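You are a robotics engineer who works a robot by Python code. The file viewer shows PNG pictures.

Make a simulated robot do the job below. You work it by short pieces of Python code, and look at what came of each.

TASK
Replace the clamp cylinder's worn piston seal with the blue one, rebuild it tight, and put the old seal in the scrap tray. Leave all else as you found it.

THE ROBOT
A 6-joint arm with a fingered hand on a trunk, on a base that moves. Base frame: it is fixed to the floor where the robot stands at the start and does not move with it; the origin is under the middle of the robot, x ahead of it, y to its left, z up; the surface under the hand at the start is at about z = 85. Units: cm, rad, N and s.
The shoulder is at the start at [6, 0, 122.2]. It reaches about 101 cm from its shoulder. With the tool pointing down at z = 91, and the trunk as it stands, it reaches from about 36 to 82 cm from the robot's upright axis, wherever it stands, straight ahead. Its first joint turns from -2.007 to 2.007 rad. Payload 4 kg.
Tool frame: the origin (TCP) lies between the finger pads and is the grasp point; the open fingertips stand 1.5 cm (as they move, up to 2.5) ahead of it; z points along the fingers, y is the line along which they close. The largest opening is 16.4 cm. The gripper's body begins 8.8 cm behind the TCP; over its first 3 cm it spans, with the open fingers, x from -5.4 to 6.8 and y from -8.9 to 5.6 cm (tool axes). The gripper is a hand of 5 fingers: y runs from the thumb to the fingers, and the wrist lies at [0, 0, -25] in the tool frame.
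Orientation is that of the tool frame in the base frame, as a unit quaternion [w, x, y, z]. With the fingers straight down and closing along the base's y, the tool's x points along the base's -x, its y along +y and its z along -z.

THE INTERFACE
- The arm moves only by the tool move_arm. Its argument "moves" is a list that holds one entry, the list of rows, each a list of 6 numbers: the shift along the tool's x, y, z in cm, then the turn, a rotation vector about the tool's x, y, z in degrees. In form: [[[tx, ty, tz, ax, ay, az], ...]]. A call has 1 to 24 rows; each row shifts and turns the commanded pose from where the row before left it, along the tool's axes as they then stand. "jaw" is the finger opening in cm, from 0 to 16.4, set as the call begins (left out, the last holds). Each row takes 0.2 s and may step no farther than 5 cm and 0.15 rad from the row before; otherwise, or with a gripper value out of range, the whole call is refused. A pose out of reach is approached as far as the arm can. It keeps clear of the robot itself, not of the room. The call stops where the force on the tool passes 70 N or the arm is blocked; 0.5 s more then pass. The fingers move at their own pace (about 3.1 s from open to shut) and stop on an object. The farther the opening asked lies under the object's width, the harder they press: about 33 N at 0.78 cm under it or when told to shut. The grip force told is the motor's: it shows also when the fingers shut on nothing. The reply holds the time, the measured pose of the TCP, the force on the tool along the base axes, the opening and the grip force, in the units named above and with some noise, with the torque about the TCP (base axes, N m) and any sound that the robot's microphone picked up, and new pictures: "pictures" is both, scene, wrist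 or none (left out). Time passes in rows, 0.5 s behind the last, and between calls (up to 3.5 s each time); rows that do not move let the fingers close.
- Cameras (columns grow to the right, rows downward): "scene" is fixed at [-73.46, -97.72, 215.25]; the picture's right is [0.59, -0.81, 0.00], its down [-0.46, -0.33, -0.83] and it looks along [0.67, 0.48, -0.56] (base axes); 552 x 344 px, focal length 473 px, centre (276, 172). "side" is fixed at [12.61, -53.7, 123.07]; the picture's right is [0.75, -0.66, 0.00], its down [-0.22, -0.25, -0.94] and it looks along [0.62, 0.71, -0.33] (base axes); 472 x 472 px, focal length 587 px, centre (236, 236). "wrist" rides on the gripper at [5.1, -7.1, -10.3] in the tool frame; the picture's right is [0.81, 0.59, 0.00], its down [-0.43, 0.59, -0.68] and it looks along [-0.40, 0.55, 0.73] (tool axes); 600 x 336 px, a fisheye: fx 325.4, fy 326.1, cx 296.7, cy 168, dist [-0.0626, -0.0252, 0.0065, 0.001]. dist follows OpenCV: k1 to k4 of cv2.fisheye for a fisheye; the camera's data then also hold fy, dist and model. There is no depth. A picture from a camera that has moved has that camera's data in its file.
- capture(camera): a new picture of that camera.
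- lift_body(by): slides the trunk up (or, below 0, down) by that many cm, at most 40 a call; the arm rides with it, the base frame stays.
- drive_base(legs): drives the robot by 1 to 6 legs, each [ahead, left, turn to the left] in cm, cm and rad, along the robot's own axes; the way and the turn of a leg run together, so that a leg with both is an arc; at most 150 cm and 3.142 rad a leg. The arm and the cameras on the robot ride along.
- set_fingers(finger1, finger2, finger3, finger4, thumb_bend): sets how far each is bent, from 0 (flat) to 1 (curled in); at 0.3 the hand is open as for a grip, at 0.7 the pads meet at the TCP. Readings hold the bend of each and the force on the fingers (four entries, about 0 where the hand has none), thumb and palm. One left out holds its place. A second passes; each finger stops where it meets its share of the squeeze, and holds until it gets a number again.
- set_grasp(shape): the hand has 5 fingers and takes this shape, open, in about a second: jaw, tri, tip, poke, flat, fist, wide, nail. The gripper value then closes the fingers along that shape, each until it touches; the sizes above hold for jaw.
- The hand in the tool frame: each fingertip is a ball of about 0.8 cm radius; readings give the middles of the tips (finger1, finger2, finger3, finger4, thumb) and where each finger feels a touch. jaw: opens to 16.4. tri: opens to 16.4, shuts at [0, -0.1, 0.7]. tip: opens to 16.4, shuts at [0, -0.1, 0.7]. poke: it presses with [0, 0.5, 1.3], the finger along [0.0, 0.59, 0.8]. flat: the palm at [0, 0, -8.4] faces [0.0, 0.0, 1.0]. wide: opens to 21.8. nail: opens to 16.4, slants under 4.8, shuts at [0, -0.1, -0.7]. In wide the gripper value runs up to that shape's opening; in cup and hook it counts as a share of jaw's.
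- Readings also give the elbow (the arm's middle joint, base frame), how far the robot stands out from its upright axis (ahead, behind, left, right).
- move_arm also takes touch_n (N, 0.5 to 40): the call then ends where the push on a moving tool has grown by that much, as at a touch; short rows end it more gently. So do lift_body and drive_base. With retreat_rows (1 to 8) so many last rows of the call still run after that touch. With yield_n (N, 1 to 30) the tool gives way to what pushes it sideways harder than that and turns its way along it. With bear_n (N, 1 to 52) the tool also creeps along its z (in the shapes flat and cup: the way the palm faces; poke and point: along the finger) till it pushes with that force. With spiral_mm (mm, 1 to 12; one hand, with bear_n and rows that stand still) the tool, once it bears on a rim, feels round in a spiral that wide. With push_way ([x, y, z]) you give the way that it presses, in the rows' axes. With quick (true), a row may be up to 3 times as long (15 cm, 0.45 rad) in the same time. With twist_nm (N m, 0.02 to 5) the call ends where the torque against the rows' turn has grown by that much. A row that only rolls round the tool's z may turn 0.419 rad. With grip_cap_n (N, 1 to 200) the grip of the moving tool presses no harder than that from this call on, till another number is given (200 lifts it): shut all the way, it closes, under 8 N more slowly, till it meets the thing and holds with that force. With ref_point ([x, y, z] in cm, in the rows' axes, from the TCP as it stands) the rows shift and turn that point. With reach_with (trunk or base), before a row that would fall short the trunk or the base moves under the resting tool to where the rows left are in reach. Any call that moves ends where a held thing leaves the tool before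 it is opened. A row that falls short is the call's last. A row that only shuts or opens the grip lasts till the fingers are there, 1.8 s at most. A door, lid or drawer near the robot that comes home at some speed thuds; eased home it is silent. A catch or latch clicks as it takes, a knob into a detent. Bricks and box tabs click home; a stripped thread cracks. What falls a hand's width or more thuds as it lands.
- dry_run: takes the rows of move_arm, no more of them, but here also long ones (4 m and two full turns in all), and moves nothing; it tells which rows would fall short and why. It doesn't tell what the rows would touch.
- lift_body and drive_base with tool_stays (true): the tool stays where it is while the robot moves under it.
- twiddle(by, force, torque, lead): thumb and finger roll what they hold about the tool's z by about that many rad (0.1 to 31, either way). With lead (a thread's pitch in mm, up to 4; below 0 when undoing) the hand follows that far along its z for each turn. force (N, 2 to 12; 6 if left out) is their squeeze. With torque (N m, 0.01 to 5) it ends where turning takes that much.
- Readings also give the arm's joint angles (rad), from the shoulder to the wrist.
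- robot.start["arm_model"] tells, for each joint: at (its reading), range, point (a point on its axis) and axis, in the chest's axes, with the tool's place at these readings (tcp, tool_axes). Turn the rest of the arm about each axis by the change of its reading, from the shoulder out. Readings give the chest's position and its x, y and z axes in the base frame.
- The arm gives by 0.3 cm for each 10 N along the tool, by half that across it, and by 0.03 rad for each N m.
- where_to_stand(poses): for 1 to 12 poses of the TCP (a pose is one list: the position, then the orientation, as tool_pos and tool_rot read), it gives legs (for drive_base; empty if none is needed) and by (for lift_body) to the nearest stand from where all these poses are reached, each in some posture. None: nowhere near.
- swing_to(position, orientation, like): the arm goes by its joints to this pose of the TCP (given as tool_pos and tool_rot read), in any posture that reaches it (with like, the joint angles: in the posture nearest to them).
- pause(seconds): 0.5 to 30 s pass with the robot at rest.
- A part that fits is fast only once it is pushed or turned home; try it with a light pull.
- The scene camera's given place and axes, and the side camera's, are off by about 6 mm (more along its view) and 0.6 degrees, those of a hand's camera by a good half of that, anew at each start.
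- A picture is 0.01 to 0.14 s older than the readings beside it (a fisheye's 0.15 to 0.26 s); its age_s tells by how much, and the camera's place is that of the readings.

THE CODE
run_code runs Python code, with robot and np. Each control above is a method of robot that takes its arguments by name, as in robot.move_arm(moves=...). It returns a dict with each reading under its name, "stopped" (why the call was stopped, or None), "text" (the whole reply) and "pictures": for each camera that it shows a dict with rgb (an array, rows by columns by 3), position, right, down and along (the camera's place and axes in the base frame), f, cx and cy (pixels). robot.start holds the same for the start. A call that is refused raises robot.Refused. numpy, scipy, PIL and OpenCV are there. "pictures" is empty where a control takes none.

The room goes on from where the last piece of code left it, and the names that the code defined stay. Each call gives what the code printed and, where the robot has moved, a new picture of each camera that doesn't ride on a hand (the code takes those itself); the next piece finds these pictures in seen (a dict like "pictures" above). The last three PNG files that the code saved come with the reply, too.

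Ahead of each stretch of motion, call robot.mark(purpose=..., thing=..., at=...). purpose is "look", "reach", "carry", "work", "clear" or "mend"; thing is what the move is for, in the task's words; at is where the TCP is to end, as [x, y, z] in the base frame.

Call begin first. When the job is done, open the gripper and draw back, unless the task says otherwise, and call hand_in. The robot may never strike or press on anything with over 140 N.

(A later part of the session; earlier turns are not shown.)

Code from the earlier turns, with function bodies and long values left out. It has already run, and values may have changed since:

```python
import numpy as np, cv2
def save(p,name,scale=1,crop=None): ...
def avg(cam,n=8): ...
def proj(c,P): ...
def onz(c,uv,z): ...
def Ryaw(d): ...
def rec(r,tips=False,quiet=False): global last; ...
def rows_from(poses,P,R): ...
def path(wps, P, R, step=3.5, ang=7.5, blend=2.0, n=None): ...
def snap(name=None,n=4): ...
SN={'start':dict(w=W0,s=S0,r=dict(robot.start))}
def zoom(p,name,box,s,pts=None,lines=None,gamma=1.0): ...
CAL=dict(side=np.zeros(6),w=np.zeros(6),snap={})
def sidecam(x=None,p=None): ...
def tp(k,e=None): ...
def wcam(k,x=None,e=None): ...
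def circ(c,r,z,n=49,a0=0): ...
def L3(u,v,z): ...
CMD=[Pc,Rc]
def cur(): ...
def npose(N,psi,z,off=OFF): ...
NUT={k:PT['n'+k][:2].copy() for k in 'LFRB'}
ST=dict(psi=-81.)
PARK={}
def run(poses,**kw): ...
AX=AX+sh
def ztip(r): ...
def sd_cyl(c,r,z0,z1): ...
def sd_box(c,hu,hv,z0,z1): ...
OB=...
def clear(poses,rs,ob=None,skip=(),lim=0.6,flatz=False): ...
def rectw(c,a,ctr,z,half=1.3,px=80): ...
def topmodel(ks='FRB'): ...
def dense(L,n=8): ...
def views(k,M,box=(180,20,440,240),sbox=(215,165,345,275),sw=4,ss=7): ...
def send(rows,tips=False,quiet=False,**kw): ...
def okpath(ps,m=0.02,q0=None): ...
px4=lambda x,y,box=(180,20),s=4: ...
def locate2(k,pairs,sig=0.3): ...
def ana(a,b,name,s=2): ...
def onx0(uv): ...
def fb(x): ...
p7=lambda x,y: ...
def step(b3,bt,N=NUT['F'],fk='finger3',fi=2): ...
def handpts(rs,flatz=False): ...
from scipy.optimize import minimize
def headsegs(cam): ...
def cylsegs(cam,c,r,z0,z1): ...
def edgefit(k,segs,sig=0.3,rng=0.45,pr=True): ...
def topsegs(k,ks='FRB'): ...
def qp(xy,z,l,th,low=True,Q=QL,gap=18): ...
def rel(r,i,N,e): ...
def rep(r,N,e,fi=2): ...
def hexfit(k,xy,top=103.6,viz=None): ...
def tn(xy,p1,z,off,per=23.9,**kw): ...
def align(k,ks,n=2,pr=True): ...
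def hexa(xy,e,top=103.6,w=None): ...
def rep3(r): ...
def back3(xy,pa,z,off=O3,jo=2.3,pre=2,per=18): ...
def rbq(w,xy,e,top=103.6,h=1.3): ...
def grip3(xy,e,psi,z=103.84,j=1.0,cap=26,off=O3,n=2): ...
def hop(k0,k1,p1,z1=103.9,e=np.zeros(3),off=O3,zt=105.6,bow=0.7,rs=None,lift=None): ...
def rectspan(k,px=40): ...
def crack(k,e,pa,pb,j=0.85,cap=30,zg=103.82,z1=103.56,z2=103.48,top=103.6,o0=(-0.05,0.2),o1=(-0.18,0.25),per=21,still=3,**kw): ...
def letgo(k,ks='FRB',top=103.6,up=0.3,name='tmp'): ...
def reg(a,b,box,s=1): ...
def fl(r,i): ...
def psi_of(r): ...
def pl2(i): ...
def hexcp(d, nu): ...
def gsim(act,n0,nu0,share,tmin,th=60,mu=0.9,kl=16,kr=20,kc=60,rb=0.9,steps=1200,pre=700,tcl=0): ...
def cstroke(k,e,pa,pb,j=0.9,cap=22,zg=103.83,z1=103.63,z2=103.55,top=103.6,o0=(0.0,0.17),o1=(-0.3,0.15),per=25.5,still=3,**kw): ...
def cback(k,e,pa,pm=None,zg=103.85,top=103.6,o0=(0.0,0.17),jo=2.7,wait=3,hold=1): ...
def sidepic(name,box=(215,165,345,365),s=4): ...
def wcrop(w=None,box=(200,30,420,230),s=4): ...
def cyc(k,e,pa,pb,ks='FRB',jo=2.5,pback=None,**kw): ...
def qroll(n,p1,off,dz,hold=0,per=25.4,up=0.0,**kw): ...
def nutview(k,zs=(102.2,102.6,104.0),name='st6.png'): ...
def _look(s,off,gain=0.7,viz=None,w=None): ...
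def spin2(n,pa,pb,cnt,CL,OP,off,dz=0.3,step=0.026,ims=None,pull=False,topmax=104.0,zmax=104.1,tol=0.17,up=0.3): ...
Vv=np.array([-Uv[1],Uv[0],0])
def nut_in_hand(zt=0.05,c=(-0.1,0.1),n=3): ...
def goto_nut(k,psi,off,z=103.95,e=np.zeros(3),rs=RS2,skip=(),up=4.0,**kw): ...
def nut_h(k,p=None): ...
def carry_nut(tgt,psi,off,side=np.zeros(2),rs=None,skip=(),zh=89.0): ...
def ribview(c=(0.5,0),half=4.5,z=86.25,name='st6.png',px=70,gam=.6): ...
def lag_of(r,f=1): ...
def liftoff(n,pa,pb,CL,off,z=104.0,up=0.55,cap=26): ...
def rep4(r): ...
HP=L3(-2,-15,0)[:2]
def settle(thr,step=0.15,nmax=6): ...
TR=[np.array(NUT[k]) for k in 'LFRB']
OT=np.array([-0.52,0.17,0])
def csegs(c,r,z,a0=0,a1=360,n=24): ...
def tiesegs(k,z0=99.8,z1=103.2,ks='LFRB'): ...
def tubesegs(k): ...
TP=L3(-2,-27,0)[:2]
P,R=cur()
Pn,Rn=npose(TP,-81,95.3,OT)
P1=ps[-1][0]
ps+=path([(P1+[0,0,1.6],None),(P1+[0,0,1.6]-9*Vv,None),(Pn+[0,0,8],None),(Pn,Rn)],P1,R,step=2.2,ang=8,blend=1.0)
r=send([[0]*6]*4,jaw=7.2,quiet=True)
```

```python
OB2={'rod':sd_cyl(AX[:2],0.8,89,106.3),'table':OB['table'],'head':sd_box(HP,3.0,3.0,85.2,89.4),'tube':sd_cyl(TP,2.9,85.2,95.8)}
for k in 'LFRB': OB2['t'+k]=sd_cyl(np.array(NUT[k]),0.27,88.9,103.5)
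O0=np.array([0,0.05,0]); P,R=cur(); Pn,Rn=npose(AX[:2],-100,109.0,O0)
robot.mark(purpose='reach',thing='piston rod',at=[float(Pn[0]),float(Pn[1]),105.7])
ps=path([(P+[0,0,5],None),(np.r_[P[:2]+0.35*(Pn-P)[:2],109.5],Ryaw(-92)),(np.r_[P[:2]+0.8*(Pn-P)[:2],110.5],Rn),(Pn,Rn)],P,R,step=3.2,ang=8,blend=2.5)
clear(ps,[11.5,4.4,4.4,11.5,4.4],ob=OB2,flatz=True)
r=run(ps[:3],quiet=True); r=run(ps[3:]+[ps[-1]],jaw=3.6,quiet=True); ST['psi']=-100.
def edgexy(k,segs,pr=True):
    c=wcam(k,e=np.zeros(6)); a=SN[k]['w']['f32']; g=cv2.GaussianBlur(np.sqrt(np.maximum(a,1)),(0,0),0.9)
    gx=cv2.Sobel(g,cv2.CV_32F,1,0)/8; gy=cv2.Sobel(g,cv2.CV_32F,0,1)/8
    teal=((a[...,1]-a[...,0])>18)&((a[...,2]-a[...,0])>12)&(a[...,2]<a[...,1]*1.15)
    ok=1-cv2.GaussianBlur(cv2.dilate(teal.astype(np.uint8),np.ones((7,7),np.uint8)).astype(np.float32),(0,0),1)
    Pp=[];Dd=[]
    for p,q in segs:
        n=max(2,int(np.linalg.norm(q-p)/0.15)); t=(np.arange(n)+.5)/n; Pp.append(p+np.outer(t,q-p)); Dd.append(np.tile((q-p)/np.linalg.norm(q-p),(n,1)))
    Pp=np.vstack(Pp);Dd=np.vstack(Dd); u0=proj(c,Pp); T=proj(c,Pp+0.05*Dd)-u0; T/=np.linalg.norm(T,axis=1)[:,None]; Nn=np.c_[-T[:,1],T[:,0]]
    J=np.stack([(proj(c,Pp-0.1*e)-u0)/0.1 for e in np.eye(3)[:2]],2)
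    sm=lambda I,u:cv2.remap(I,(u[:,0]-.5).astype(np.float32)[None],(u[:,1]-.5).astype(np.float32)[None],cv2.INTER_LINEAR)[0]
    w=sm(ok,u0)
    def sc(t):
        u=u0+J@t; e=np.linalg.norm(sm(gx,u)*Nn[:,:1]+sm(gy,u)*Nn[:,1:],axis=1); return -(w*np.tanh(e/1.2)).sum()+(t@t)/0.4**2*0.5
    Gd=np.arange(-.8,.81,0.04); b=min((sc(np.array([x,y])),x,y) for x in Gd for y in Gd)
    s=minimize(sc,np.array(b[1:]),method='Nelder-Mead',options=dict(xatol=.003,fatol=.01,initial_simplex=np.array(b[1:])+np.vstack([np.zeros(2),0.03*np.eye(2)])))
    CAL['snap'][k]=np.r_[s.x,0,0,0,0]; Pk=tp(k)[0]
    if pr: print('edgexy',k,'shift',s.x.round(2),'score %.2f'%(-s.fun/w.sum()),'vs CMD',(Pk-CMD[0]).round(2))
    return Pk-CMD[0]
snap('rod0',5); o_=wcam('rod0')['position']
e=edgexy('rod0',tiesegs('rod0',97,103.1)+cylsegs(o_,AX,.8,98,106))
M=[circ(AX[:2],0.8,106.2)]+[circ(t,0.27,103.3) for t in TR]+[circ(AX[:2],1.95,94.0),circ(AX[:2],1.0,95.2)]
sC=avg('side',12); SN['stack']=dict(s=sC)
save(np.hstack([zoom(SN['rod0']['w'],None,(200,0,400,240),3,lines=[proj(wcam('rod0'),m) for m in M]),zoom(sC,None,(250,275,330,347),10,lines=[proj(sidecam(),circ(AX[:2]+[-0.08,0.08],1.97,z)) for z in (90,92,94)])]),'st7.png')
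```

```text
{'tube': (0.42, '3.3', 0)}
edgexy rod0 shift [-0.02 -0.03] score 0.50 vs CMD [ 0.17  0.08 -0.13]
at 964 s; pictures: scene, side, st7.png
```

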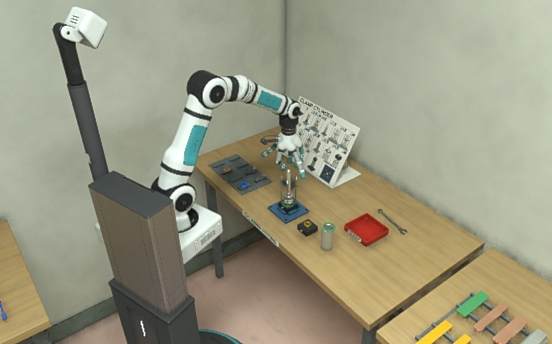

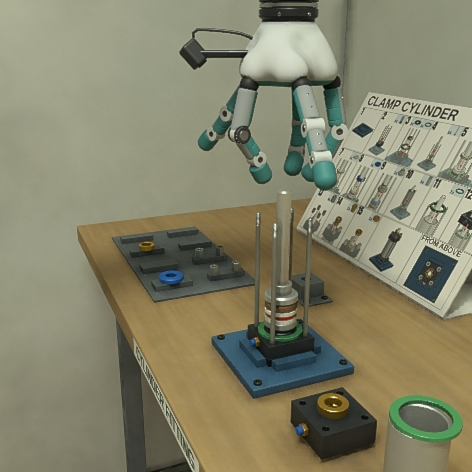

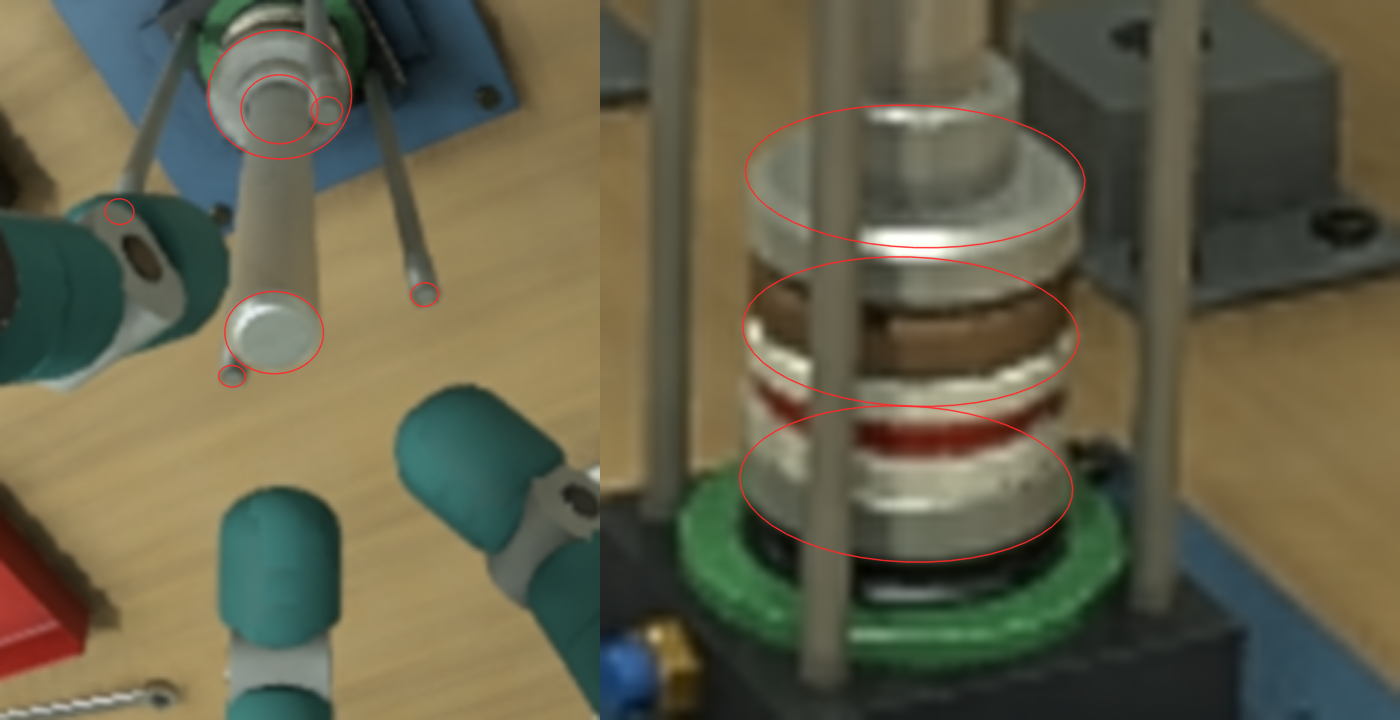

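```python
P,R=cur(); xy=AX[:2]-e[:2]
ps=[npose(xy,-100,z+0.1,O0) for z in (107.6,106.4,105.6)]
r=send(rows_from(ps,P,R),quiet=True); snap('rod1',3); e1=edgexy('rod1',tiesegs('rod1',97,103.1)+cylsegs(wcam('rod1')['position'],AX,.8,98,106))
d=R.T@np.r_[(e-e1)[:2]*0.8,0]
r=send([[*d,0,0,0]]+[[0]*6]*4,jaw=1.1,grip_cap_n=16,quiet=True); rep4(r); RODG=dict(P=CMD[0].copy()); snap('rod2',3)
robot.mark(purpose='carry',thing='piston rod',at=[float(CMD[0][0]),float(CMD[0][1]),122.0])
r=send([[0,0,-0.4,0,0,0]]*3+[[0]*6]*2,quiet=True); rep4(r); snap('rod3',4)
save(np.hstack([zoom(SN['rod3']['w'],None,(200,0,400,240),3),zoom(SN['rod2']['s'],None,(240,170,330,350),4),zoom(SN['rod3']['s'],None,(240,170,330,350),4)]),'st7.png')
```

```text
edgexy rod1 shift [ 0.05 -0.16] score 0.51 vs CMD [ 0.11 -0.09 -0.06]
t 966.2 P [58.01, -9.72, 105.56] w 1.54 F [0.6, -0.1, -0.1] mF [0.36, 0.04, 0.07] M [0.01, -0.02, -0.03] ff [0.0, 8.3, 7.3, 0.1, 12.3] tips [[0.75, 1.21, 0.61], [-0.75, 1.08, 0.51], [0.0, -1.25, 0.5]]  
t 967.4 P [57.95, -9.71, 106.86] w 1.52 F [-0.3, -0.6, -3.9] mF [0.22, 0.14, -3.47] M [0.01, 0.01, -0.01] ff [0.0, 8.0, 7.0, 0.0, 12.0] tips [[0.75, 1.21, 0.61], [-0.75, 1.08, 0.51], [0.0, -1.25, 0.5]]
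at 967 s; pictures: scene, side, st7.png
```

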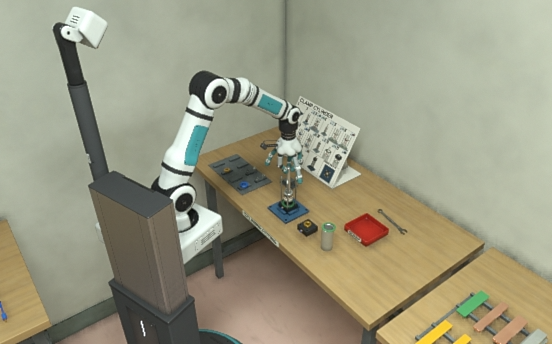

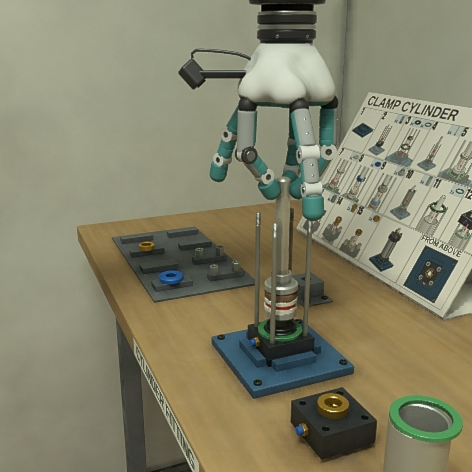

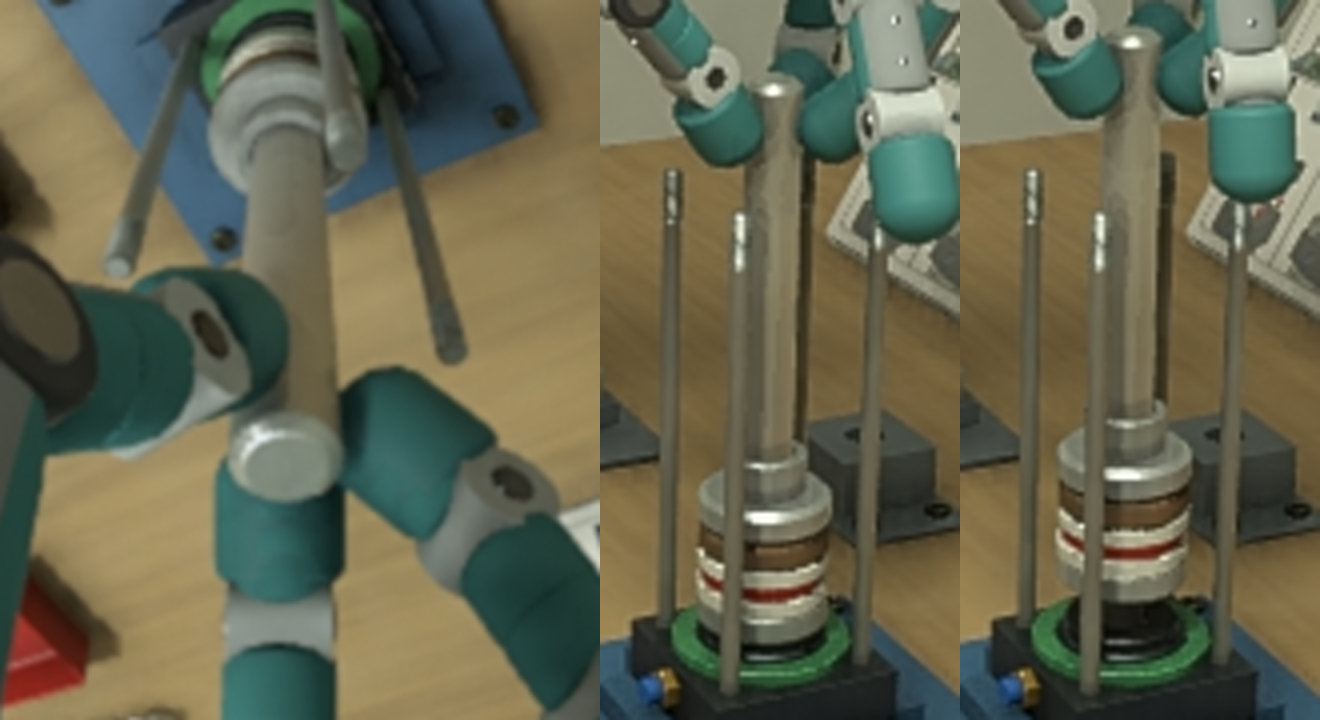

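```python
r=send([[0,0,-0.7,0,0,0]]*5,quiet=True); rep4(r); snap('rod4',6)
r=send([[0,0,-1.2,0,0,0]]*11,quiet=True); rep4(r); snap('rod5',6)
save(np.hstack([zoom(SN['rod4']['s'],None,(250,255,320,355),7),zoom(SN['rod5']['s'],None,(250,130,320,230),7),zoom(SN['rod5']['w'],None,(220,0,380,200),3.5)]),'st7.png')
```

```text
t 968.9 P [58.07, -9.86, 110.47] w 1.51 F [0.2, -0.2, -3.3] mF None M [0.01, -0.01, 0.02] ff [0.0, 8.1, 6.9, 0.0, 12.1] tips [[0.75, 1.21, 0.61], [-0.75, 1.08, 0.51], [0.0, -1.25, 0.5]]  
t 971.4 P [57.83, -9.83, 123.68] w 1.52 F [-0.6, -0.2, -3.2] mF None M [-0.01, -0.01, -0.02] ff [0.0, 8.3, 7.0, 0.0, 12.2] tips [[0.75, 1.21, 0.61], [-0.75, 1.08, 0.51], [0.0, -1.25, 0.5]]
at 971 s; pictures: scene, side, st7.png
```

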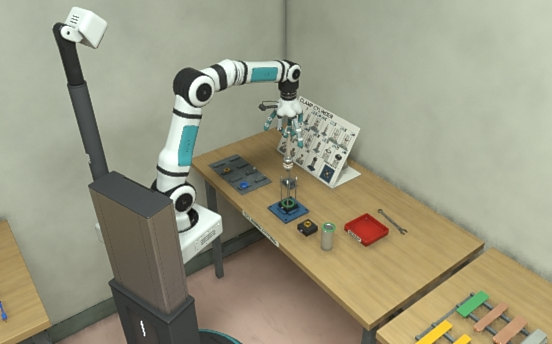

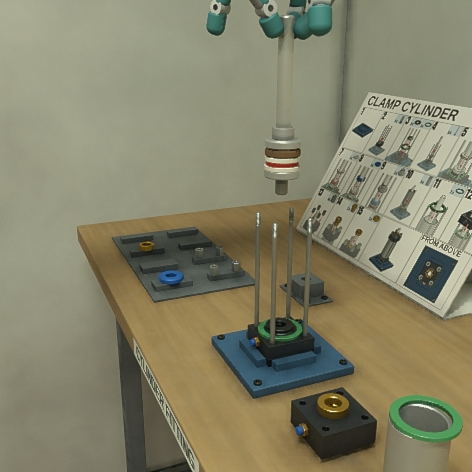

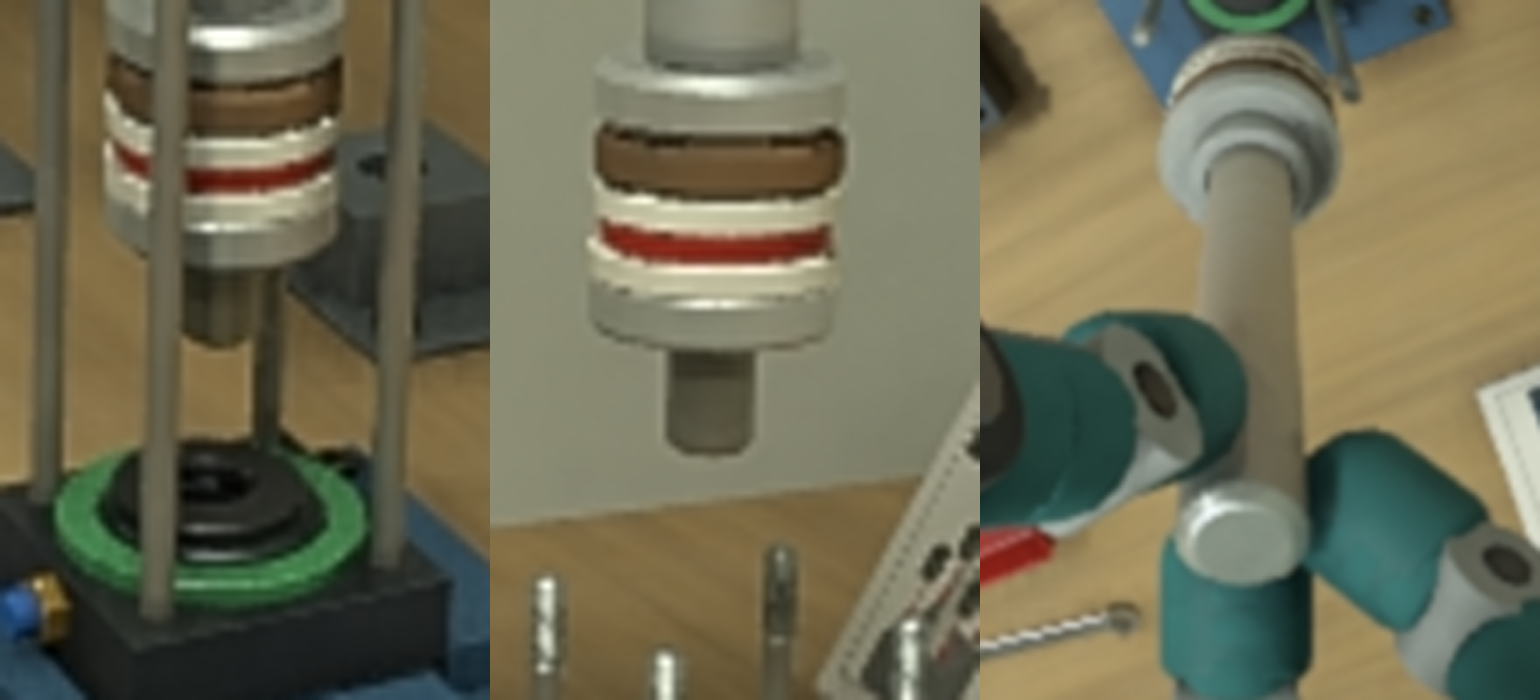

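```python
STD=np.array([74.15,0.66]); P,R=cur(); Pn,Rn=npose(STD,-100,106.4,O0); dv=np.r_[STD-P[:2],0]; dv/=np.linalg.norm(dv)
robot.mark(purpose='carry',thing='piston rod',at=[float(Pn[0]),float(Pn[1]),103.3])
ps=path([(P+7.5*dv,None),(Pn+[0,0,7],None),(Pn,Rn)],P,R,step=1.8,ang=8,blend=2.5); print(len(ps))
r=run(ps+[ps[-1]]*2,quiet=True); rep4(r); snap('std0',8)
save(np.hstack([zoom(SN['std0']['s'],None,(275,240,340,310),10),zoom(SN['std0']['w'],None,(235,0,360,100),7)]),'st7.png')
```

```text
18
t 975.4 P [74.13, 0.83, 106.25] w 1.51 F [-0.3, 0.9, -3.4] mF [0.25, 0.28, -3.78] M [-0.03, 0.02, -0.03] ff [0.1, 8.6, 6.8, 0.1, 12.4] tips [[0.75, 1.12, 0.65], [-0.75, 1.08, 0.51], [0.0, -1.25, 0.5]]
at 975 s; pictures: scene, side, st7.png
```

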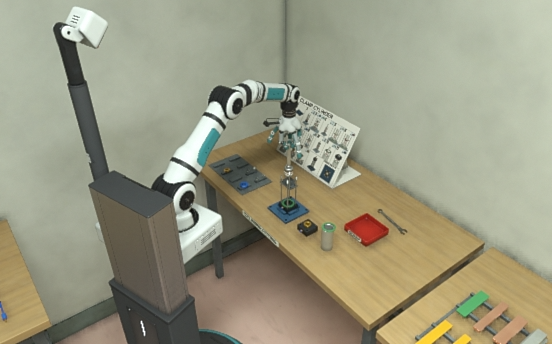

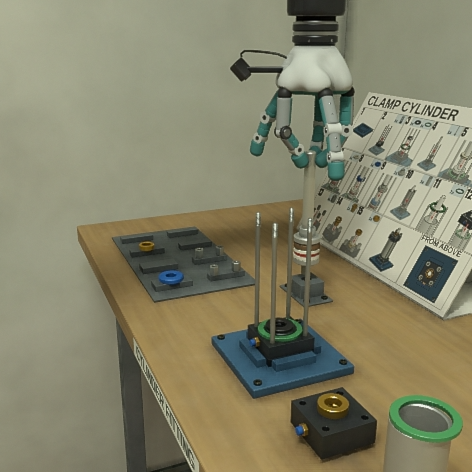

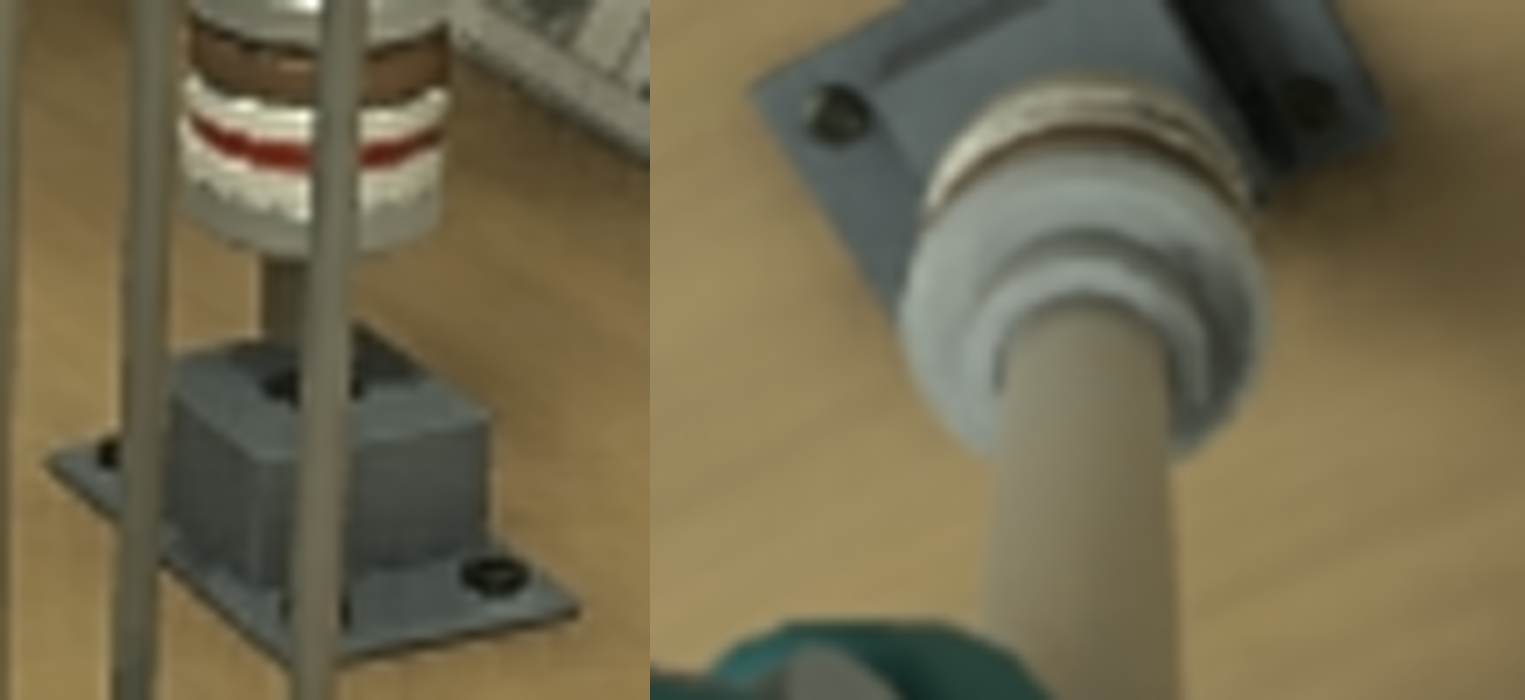

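```python
cw=wcam('std0',e=np.zeros(6)); Pk=tp('std0',np.zeros(6))[0]; print(Pk.round(2))
def wp(x,y,box=(235,0),s=7,x0=650): return np.array([box[0]+(x-x0)/s,box[1]+y/s])
s1=onz(cw,wp(835,115),85.6); s2=onz(cw,wp(1308,103),85.6); print(s1,s2,(s1+s2)/2,np.linalg.norm(s1-s2))
c1=onz(cw,wp(750,92),85.4); c2=onz(cw,wp(1395,128),85.4); print((c1+c2)/2,np.linalg.norm(c1-c2))
zf=Pk[2]-15.55
def fitcirc(k,c0,r,z,a0=0,a1=360,rng=0.8):
    keep=CAL['snap'].get(k); Pz=tp(k,np.zeros(6))[0]; e=edgexy(k,csegs(c0,r,z,a0,a1),pr=False); d=CAL['snap'][k][:2].copy()
    if keep is None: CAL['snap'].pop(k)
    else: CAL['snap'][k]=keep
    return np.array(c0[:2])-d
fo=fitcirc('std0',STD,1.95,zf+4.0); print('follower',fo)
top=fitcirc('std0',STD,0.75,Pk[2]+0.6); print('top',top)
tail=fo+(fo-top)*6/12.2; print('tail',tail)
d44=np.array([np.cos(np.radians(44)),np.sin(np.radians(44))]); dp=np.array([d44[1],-d44[0]])
m_=((s1+s2)/2)[:2]; print('hole-tail along 44',(m_-tail)@d44,'across',(m_-tail)@dp)
save(zoom(SN['std0']['w'],None,(235,0,360,180),4,lines=[proj(cw,circ(fo,1.95,zf+4.0)),proj(cw,circ(top,.75,Pk[2]+.6)),proj(cw,circ(m_,.75,87.7))]),'st7.png')
```

```text
[ 74.11   0.86 106.24]
[71.89 -1.52 85.6 ] [76.5   3.24 85.6 ] [74.19  0.86 85.6 ] 6.627034560171611
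[74.22  0.88 85.4 ] 9.139330497487517
follower [74.25  1.02]
top [74.01  1.03]
tail [74.37  1.01]
hole-tail along 44 -0.230693079880843 across -0.019292356938392208
at 975 s; pictures: st7.png
```

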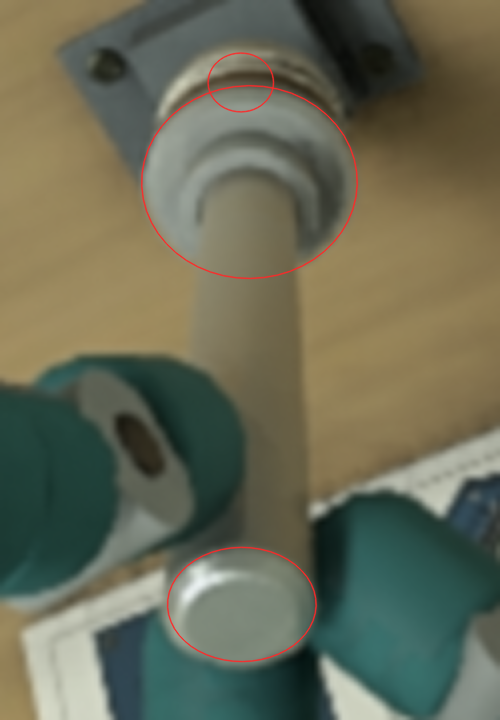

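```python
P,R=cur(); d=R.T@np.array([-0.10,-0.23,-0.3])
r=send([[*d,0,0,0],[0]*6,[0]*6]+[[0,0,0.25,0,0,0]]*12,touch_n=2.2,quiet=True); rep4(r); print(CMD[0]); snap('std1',4)
save(np.hstack([zoom(SN['std1']['s'],None,(275,240,340,310),10),zoom(SN['std1']['w'],None,(235,0,360,100),7)]),'st7.png')
```

```text
t 977.5 P [74.22, 0.49, 105.34] w 1.51 F [0.0, 0.7, -1.5] mF None M [-0.01, -0.02, -0.01] ff [0.1, 9.6, 6.4, 0.0, 13.3] tips [[0.92, 1.1, 0.48], [-0.83, 1.02, 0.52], [0.04, -1.27, 0.58]] stopped in row 8: the force on the tool changed by as much as was asked; the commanded pose now lies on the row's line, as far along as the tool got 
[ 74.09   0.56 105.35]
at 977 s; pictures: scene, side, st7.png
```

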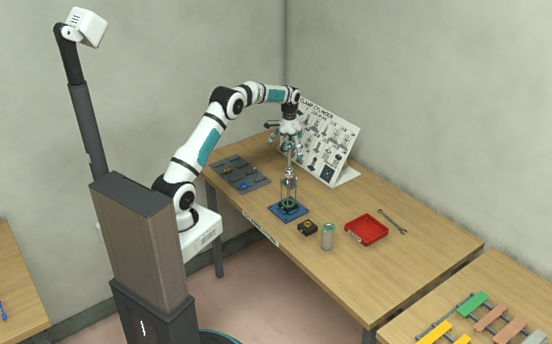

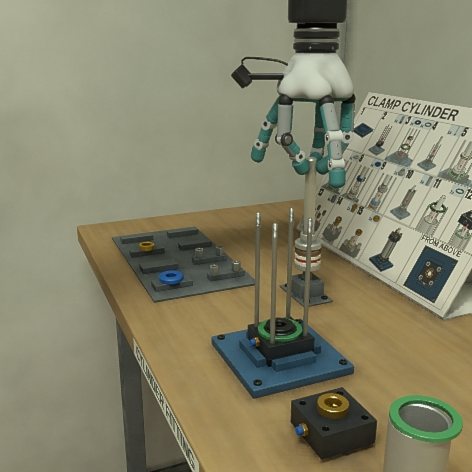

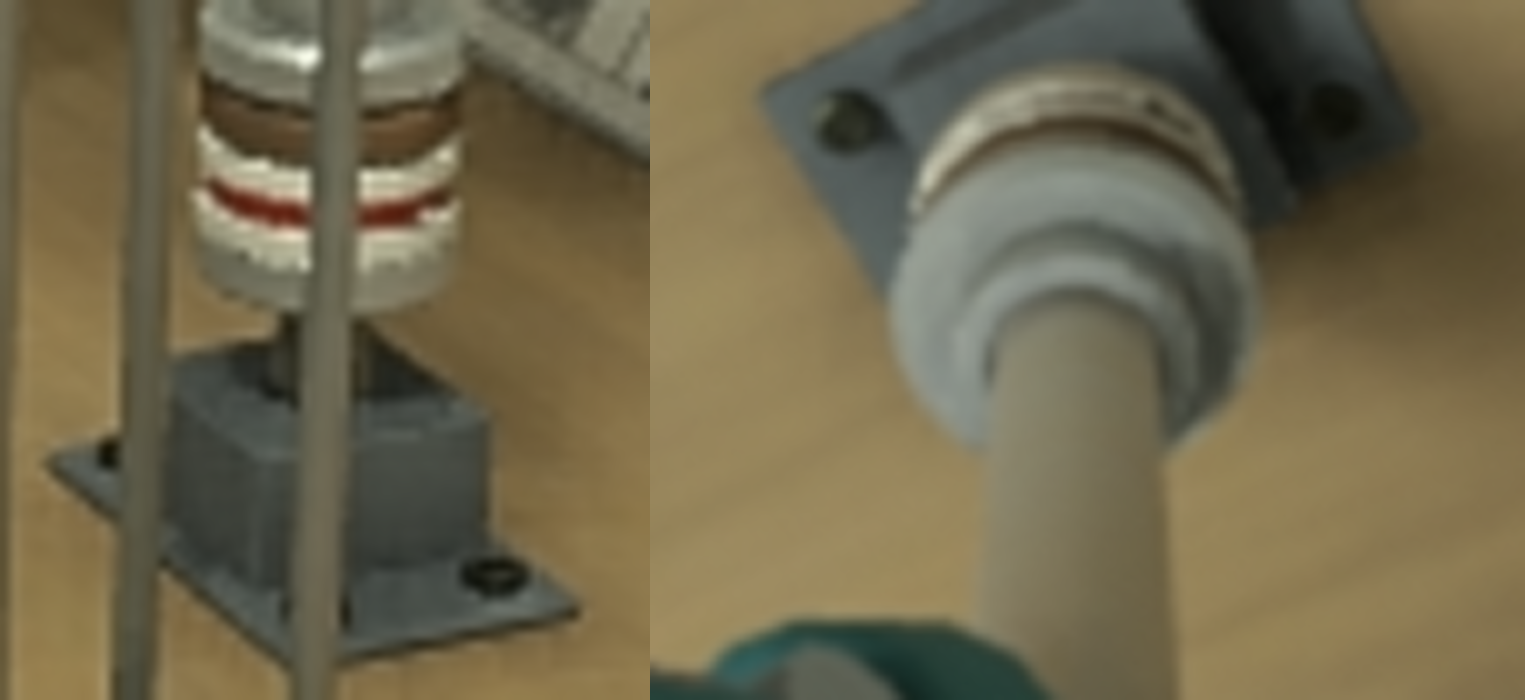

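```python
P,R=cur(); d=R.T@np.r_[0.08*d44-0.12*dp,0.35]
r=send([[0,0,-0.2,0,0,0],[d[0],d[1],d[2]+0.2,0,0,0],[0]*6,[0]*6],quiet=True); rep4(r); snap('std1',5)
save(np.hstack([zoom(SN['std1']['s'],None,(275,240,340,310),10),zoom(SN['std1']['w'],None,(235,0,360,100),7)]),'st7.png')
```

```text
t 978.6 P [74.07, 0.72, 105.69] w 1.5 F [-0.2, -0.3, -3.9] mF [0.39, 0.07, -3.1] M [-0.01, 0.02, 0.02] ff [0.1, 8.8, 6.2, 0.0, 12.4] tips [[0.73, 1.06, 0.58], [-0.83, 1.02, 0.52], [0.04, -1.27, 0.58]]
at 979 s; pictures: scene, side, st7.png
```

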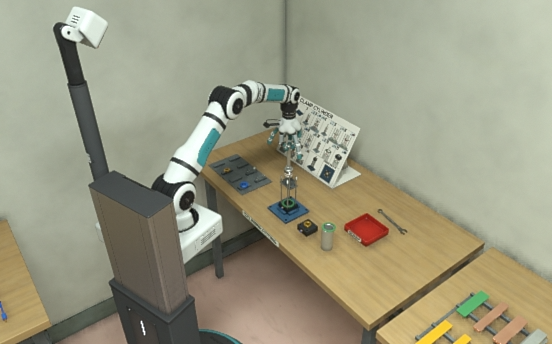

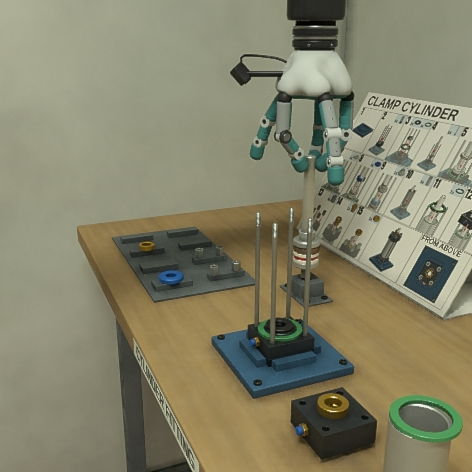

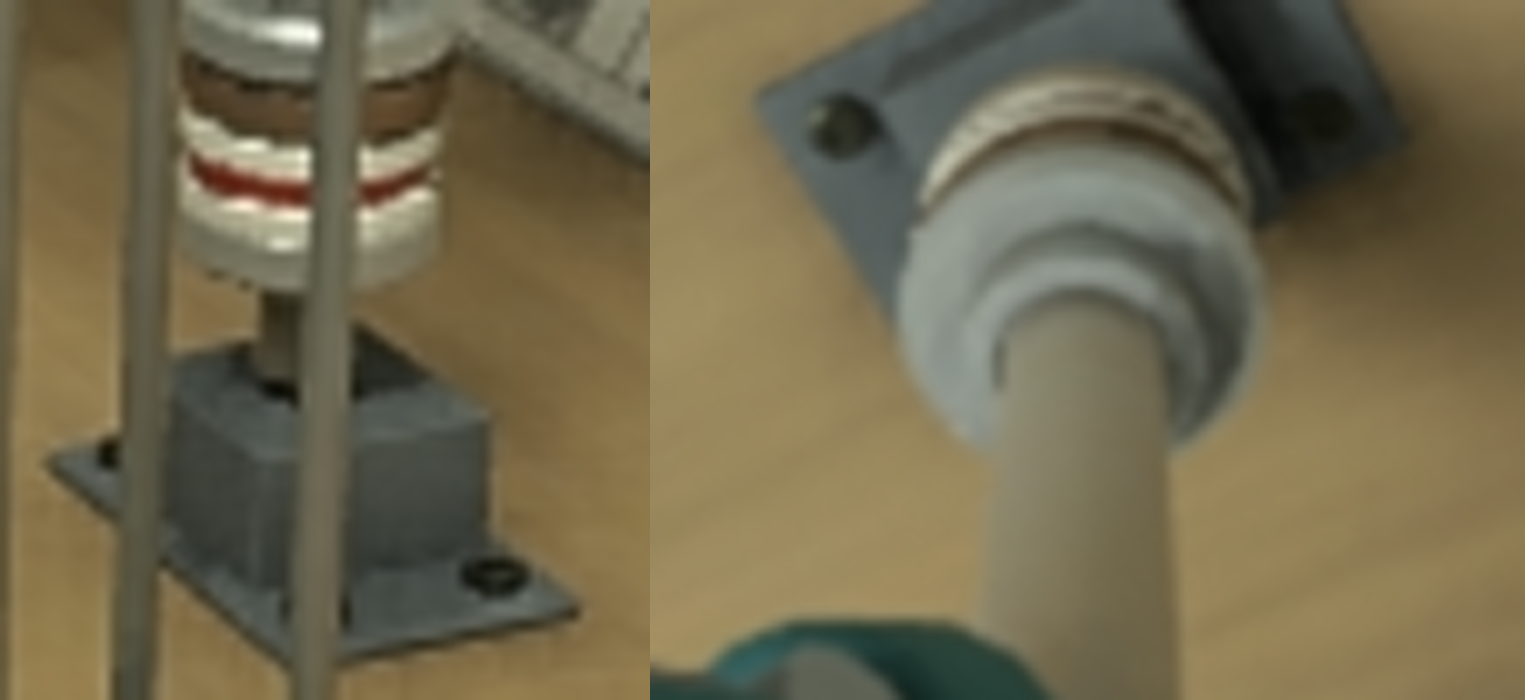

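```python
def edge_x(img,y0,y1,x0,x1,sgn=0):
    g=cv2.GaussianBlur(img,(0,0),0.6)[y0:y1,x0:x1].mean(0); d=np.linalg.norm(np.gradient(g,axis=0),axis=1); i=int(d[1:-1].argmax())+1
    return x0+i+0.5+0.5*(d[i-1]-d[i+1])/(d[i-1]-2*d[i]+d[i+1])
def blob(img,x,y,r=5):
    g=img.mean(2)[int(y)-r:int(y)+r+1,int(x)-r:int(x)+r+1]; w=np.clip(np.percentile(g,55)-g,0,None); Y,X=np.mgrid[int(y)-r:int(y)+r+1,int(x)-r:int(x)+r+1]; return (w*X).sum()/w.sum()+.5,(w*Y).sum()/w.sum()+.5
def std_off(k):
    s=SN[k]['s']['f32']; zf=tp(k,np.zeros(6))[0][2]-15.55; u=proj(sidecam(),np.r_[STD,zf+0.9])[0]; y=int(round(u[1]))
    xl=edge_x(s,y-1,y+3,291,298); xr=edge_x(s,y-1,y+3,315,324); xc=(xl+xr)/2-0.038*(278.5-y)
    cw=wcam(k,e=np.zeros(6)); fo=fitcirc(k,STD,1.95,zf+4.0); top=fitcirc(k,STD,0.75,zf+16.15); tail=fo+(fo-top)*6/12.2
    w=SN[k]['w']['f32']; S=[]
    for p in (s1,s2):
        u=proj(cw,p)[0]; b=blob(w,*u); b=blob(w,*b); S.append(onz(cw,np.array(b),85.6)[:2])
    m=(S[0]+S[1])/2; return np.array([(xc-306.3)*0.146,(tail-m)@d44]).round(2),round(float((tail-m)@dp),2),round(xr-xl,1)
print(std_off('std0'),std_off('std1'))
P,R=cur(); d=R.T@np.r_[-0.07*d44+0.10*dp,-0.18]
r=send([[*d,0,0,0],[0]*6,[0]*6],quiet=True); rep4(r); snap('std2',5); print(std_off('std2'))
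save(np.hstack([zoom(SN['std2']['s'],None,(275,240,340,310),10),zoom(SN['std2']['w'],None,(235,0,360,100),7)]),'st7.png')
```

```text
(array([-0.13,  0.36]), -0.11, np.float32(26.0)) (array([-0.22,  0.13]), -0.21, np.float32(26.0))
t 979.2 P [74.08, 0.49, 105.55] w 1.5 F [-0.2, 1.1, -3.5] mF [0.02, -0.19, -3.8] M [-0.01, 0.0, -0.01] ff [0.0, 8.8, 6.2, 0.0, 12.3] tips [[0.73, 1.06, 0.58], [-0.83, 1.02, 0.52], [0.04, -1.27, 0.58]]  
(array([ 0.  , -0.14]), 0.02, np.float32(26.8))
at 979 s; pictures: scene, side, st7.png
```

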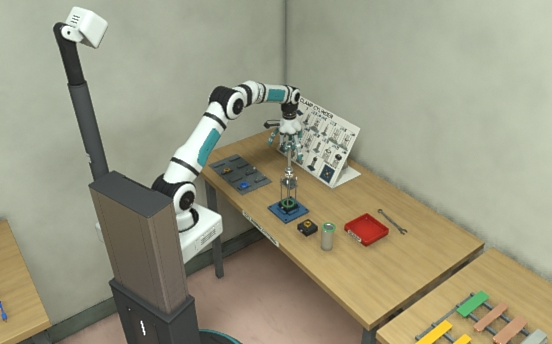

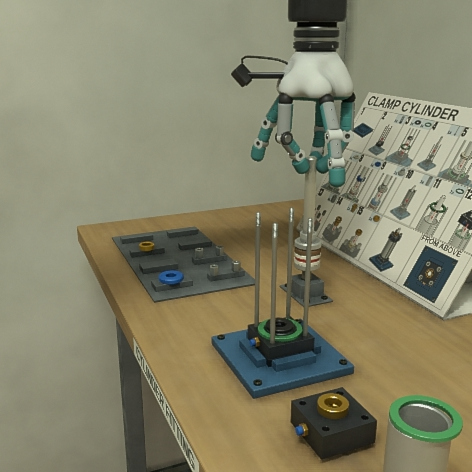

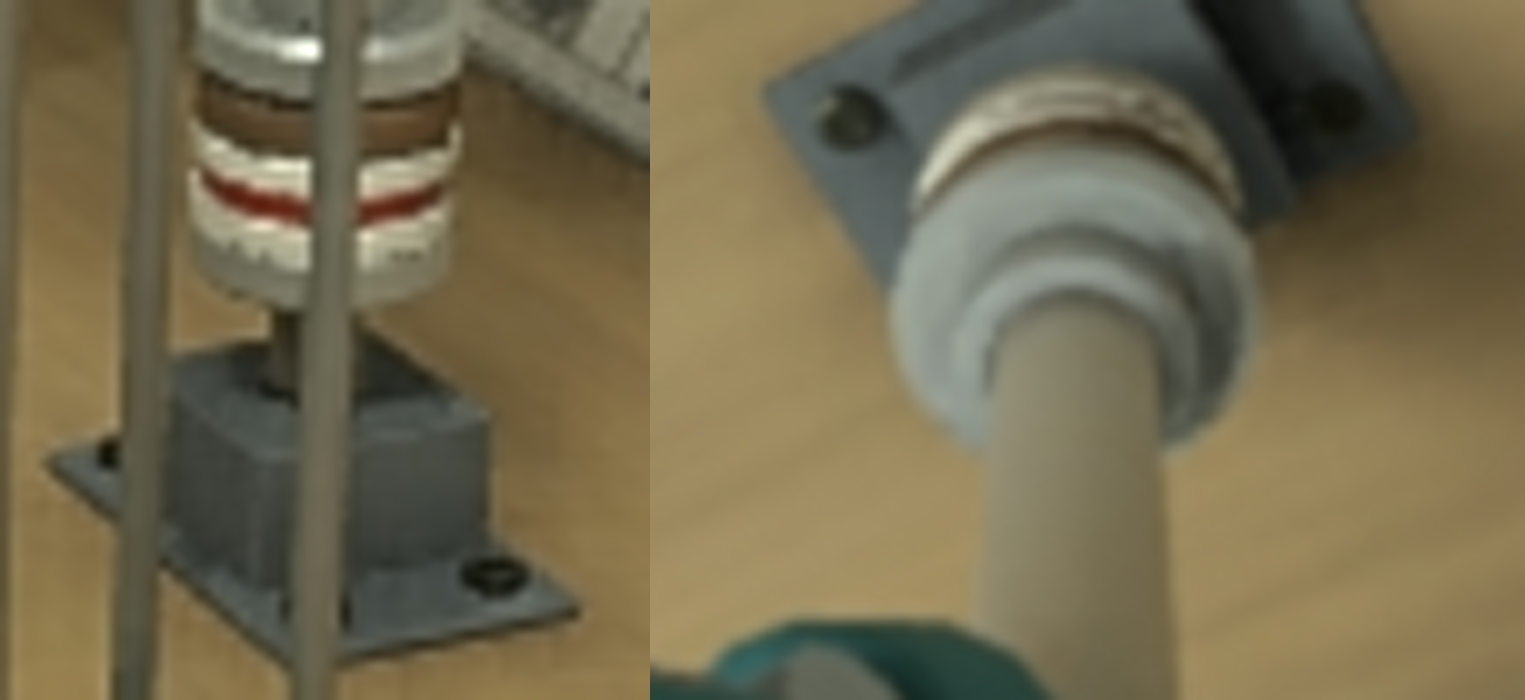

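```python
P,R=cur(); d=R.T@np.array([0.06,0.035,0])
r=send([[*d,0,0,0],[0]*6],quiet=True); snap('std2',5); o_=std_off('std2'); print(o_,r['tool_pos'])
if np.linalg.norm(o_[0])<0.11:
    r=send([[0,0,0.2,0,0,0]]*13,touch_n=2.2,quiet=True); rep4(r); print(CMD[0]); snap('std2',4)
save(np.hstack([zoom(SN['std2']['s'],None,(275,240,340,310),10),zoom(SN['std2']['w'],None,(235,0,360,100),7)]),'st7.png')
```

```text
(array([ 0.03, -0.28]), -0.1, np.float32(26.4)) [74.04, 0.58, 105.53]
at 980 s; pictures: scene, side, st7.png
```

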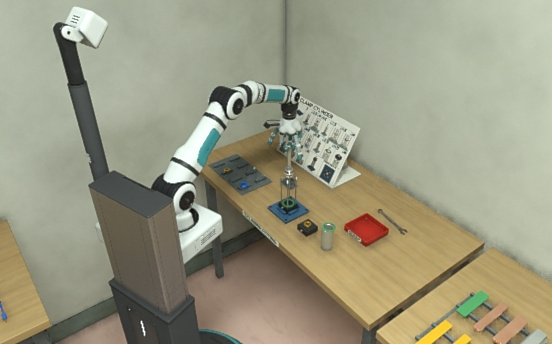

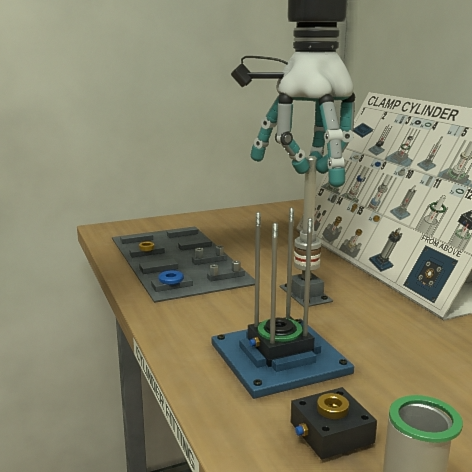

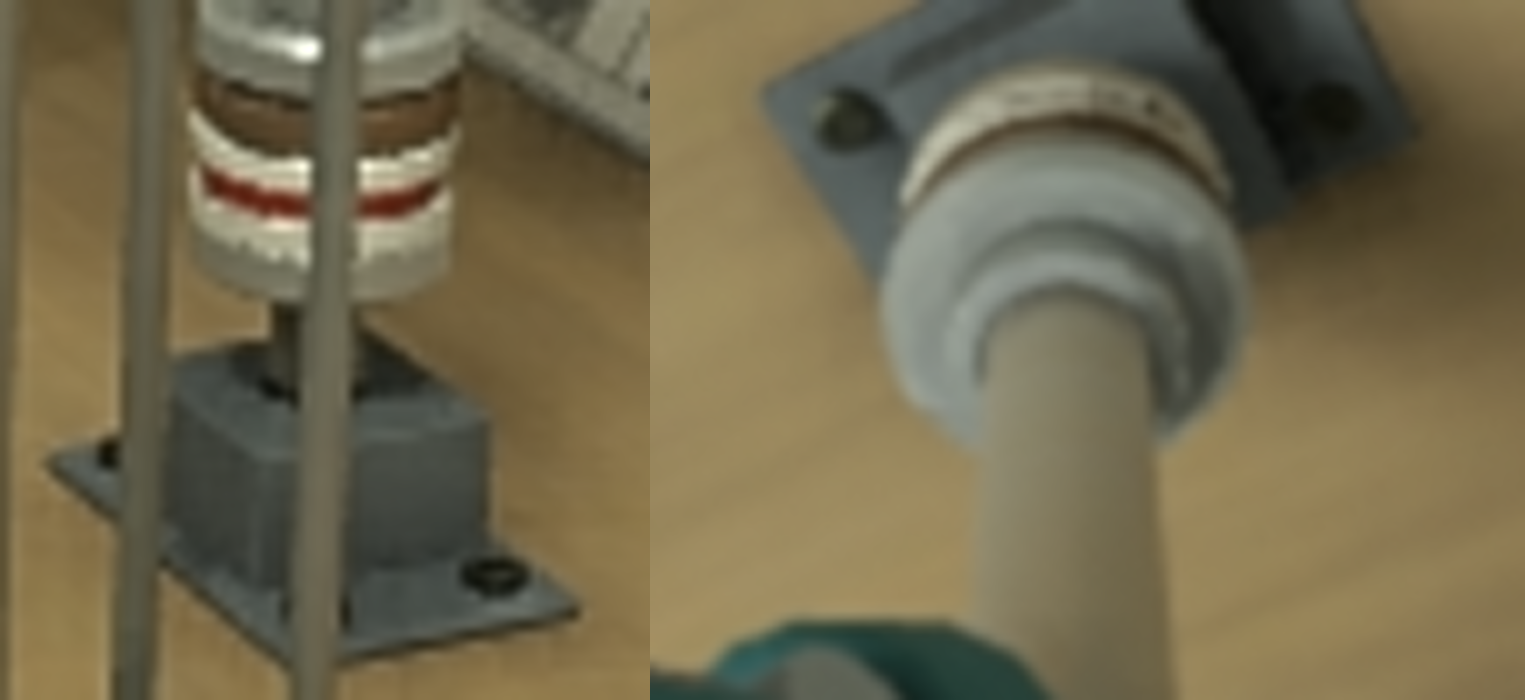

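```python
ser=[]
for i in range(16):
    r_=robot.capture(camera='wrist'); w=r_['pictures']['wrist']['rgb'].astype(np.float32)
    xl=edge_x(w,40,50,264,275); xr=edge_x(w,40,50,316,328); ser.append((r_.get('time_s'),round((xl+xr)/2,2),round(xr-xl,1),round(blob(w,263,17)[0],2)))
print(ser)
```

```text
[(None, np.float32(293.07), np.float32(49.7), np.float64(264.59)), (None, np.float32(292.97), np.float32(49.4), np.float64(264.59)), (None, np.float32(293.06), np.float32(49.6), np.float64(264.57)), (None, np.float32(293.07), np.float32(49.7), np.float64(264.58)), (None, np.float32(293.04), np.float32(49.6), np.float64(264.59)), (None, np.float32(293.0), np.float32(49.4), np.float64(264.58)), (None, np.float32(293.12), np.float32(49.8), np.float64(264.58)), (None, np.float32(293.02), np.float32(49.6), np.float64(264.57)), (None, np.float32(293.07), np.float32(49.6), np.float64(264.57)), (None, np.float32(293.07), np.float32(49.6), np.float64(264.56)), (None, np.float32(293.03), np.float32(49.5), np.float64(264.59)), (None, np.float32(293.03), np.float32(49.6), np.float64(264.61)), (None, np.float32(293.06), np.float32(49.6), np.float64(264.61)), (None, np.float32(293.06), np.float32(49.6), np.float64(264.58)), (None, np.float32(293.04), np.float32(49.5), np.float64(264.57)), (None, np.float32(293.05), np.float32(49.6), np.float64(264.53))]
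at 980 s; pictures: none, as the robot has not moved
```

```python
for s_ in (0.5,0.6,0.7,1.0):
    r=rec(robot.pause(seconds=s_),quiet=True); snap('std2',3); print(r['time_s'],std_off('std2'),r['tool_pos'])
```

```text
980.2 (array([-0.08, -0.09]), -0.14, np.float32(26.0)) [74.04, 0.57, 105.55]
980.8 (array([ 0.04, -0.09]), -0.13, np.float32(26.3)) [74.04, 0.57, 105.55]
981.5 (array([ 0.02, -0.09]), -0.16, np.float32(26.2)) [74.04, 0.57, 105.55]
982.5 (array([ 0.  , -0.11]), -0.17, np.float32(25.7)) [74.04, 0.57, 105.55]
at 983 s; pictures: scene, side
```

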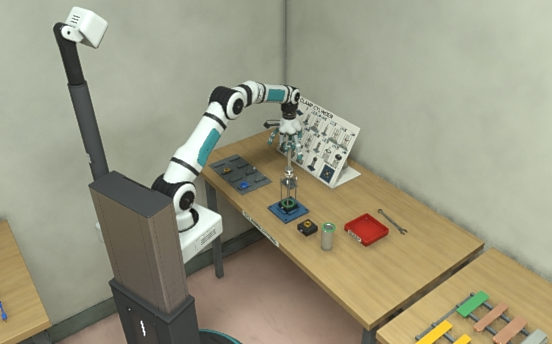

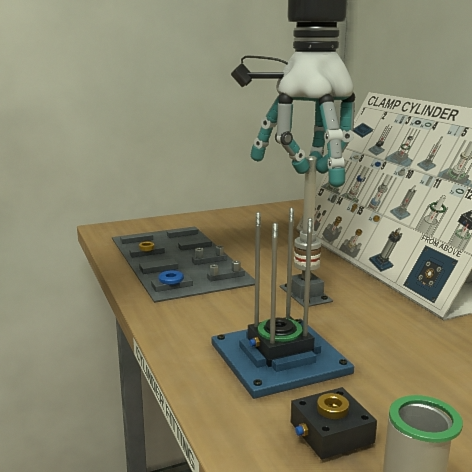

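```python
P,R=cur(); d=R.T@np.r_[0.085*d44,0]
r=send([[*(d/3),0,0,0]]*3+[[0]*6]*6,quiet=True); snap('std2',4); o_=std_off('std2'); print(o_,r['tool_pos'])
if np.linalg.norm(o_[0])<0.13:
    r=send([[0,0,0.08,0,0,0]]*2+[[0,0,0.2,0,0,0]]*12,touch_n=2.4,quiet=True); rep4(r); print(CMD[0]); snap('std2',4)
save(np.hstack([zoom(SN['std2']['s'],None,(275,240,340,310),10),zoom(SN['std2']['w'],None,(235,0,360,100),7)]),'st7.png')
```

```text
(array([0.11, 0.03]), -0.05, np.float32(26.5)) [74.24, 0.64, 105.54]
t 987.8 P [74.23, 0.51, 103.41] w 1.5 F [-0.2, 0.1, -1.8] mF None M [-0.02, 0.02, 0.01] ff [0.1, 9.2, 6.4, 0.1, 12.8] tips [[0.73, 1.06, 0.58], [-0.83, 1.02, 0.52], [0.04, -1.27, 0.58]] stopped in row 14: the force on the tool changed by as much as was asked; the commanded pose now lies on the row's line, as far along as the tool got 
[ 74.25   0.63 103.43]
at 988 s; pictures: scene, side, st7.png
```

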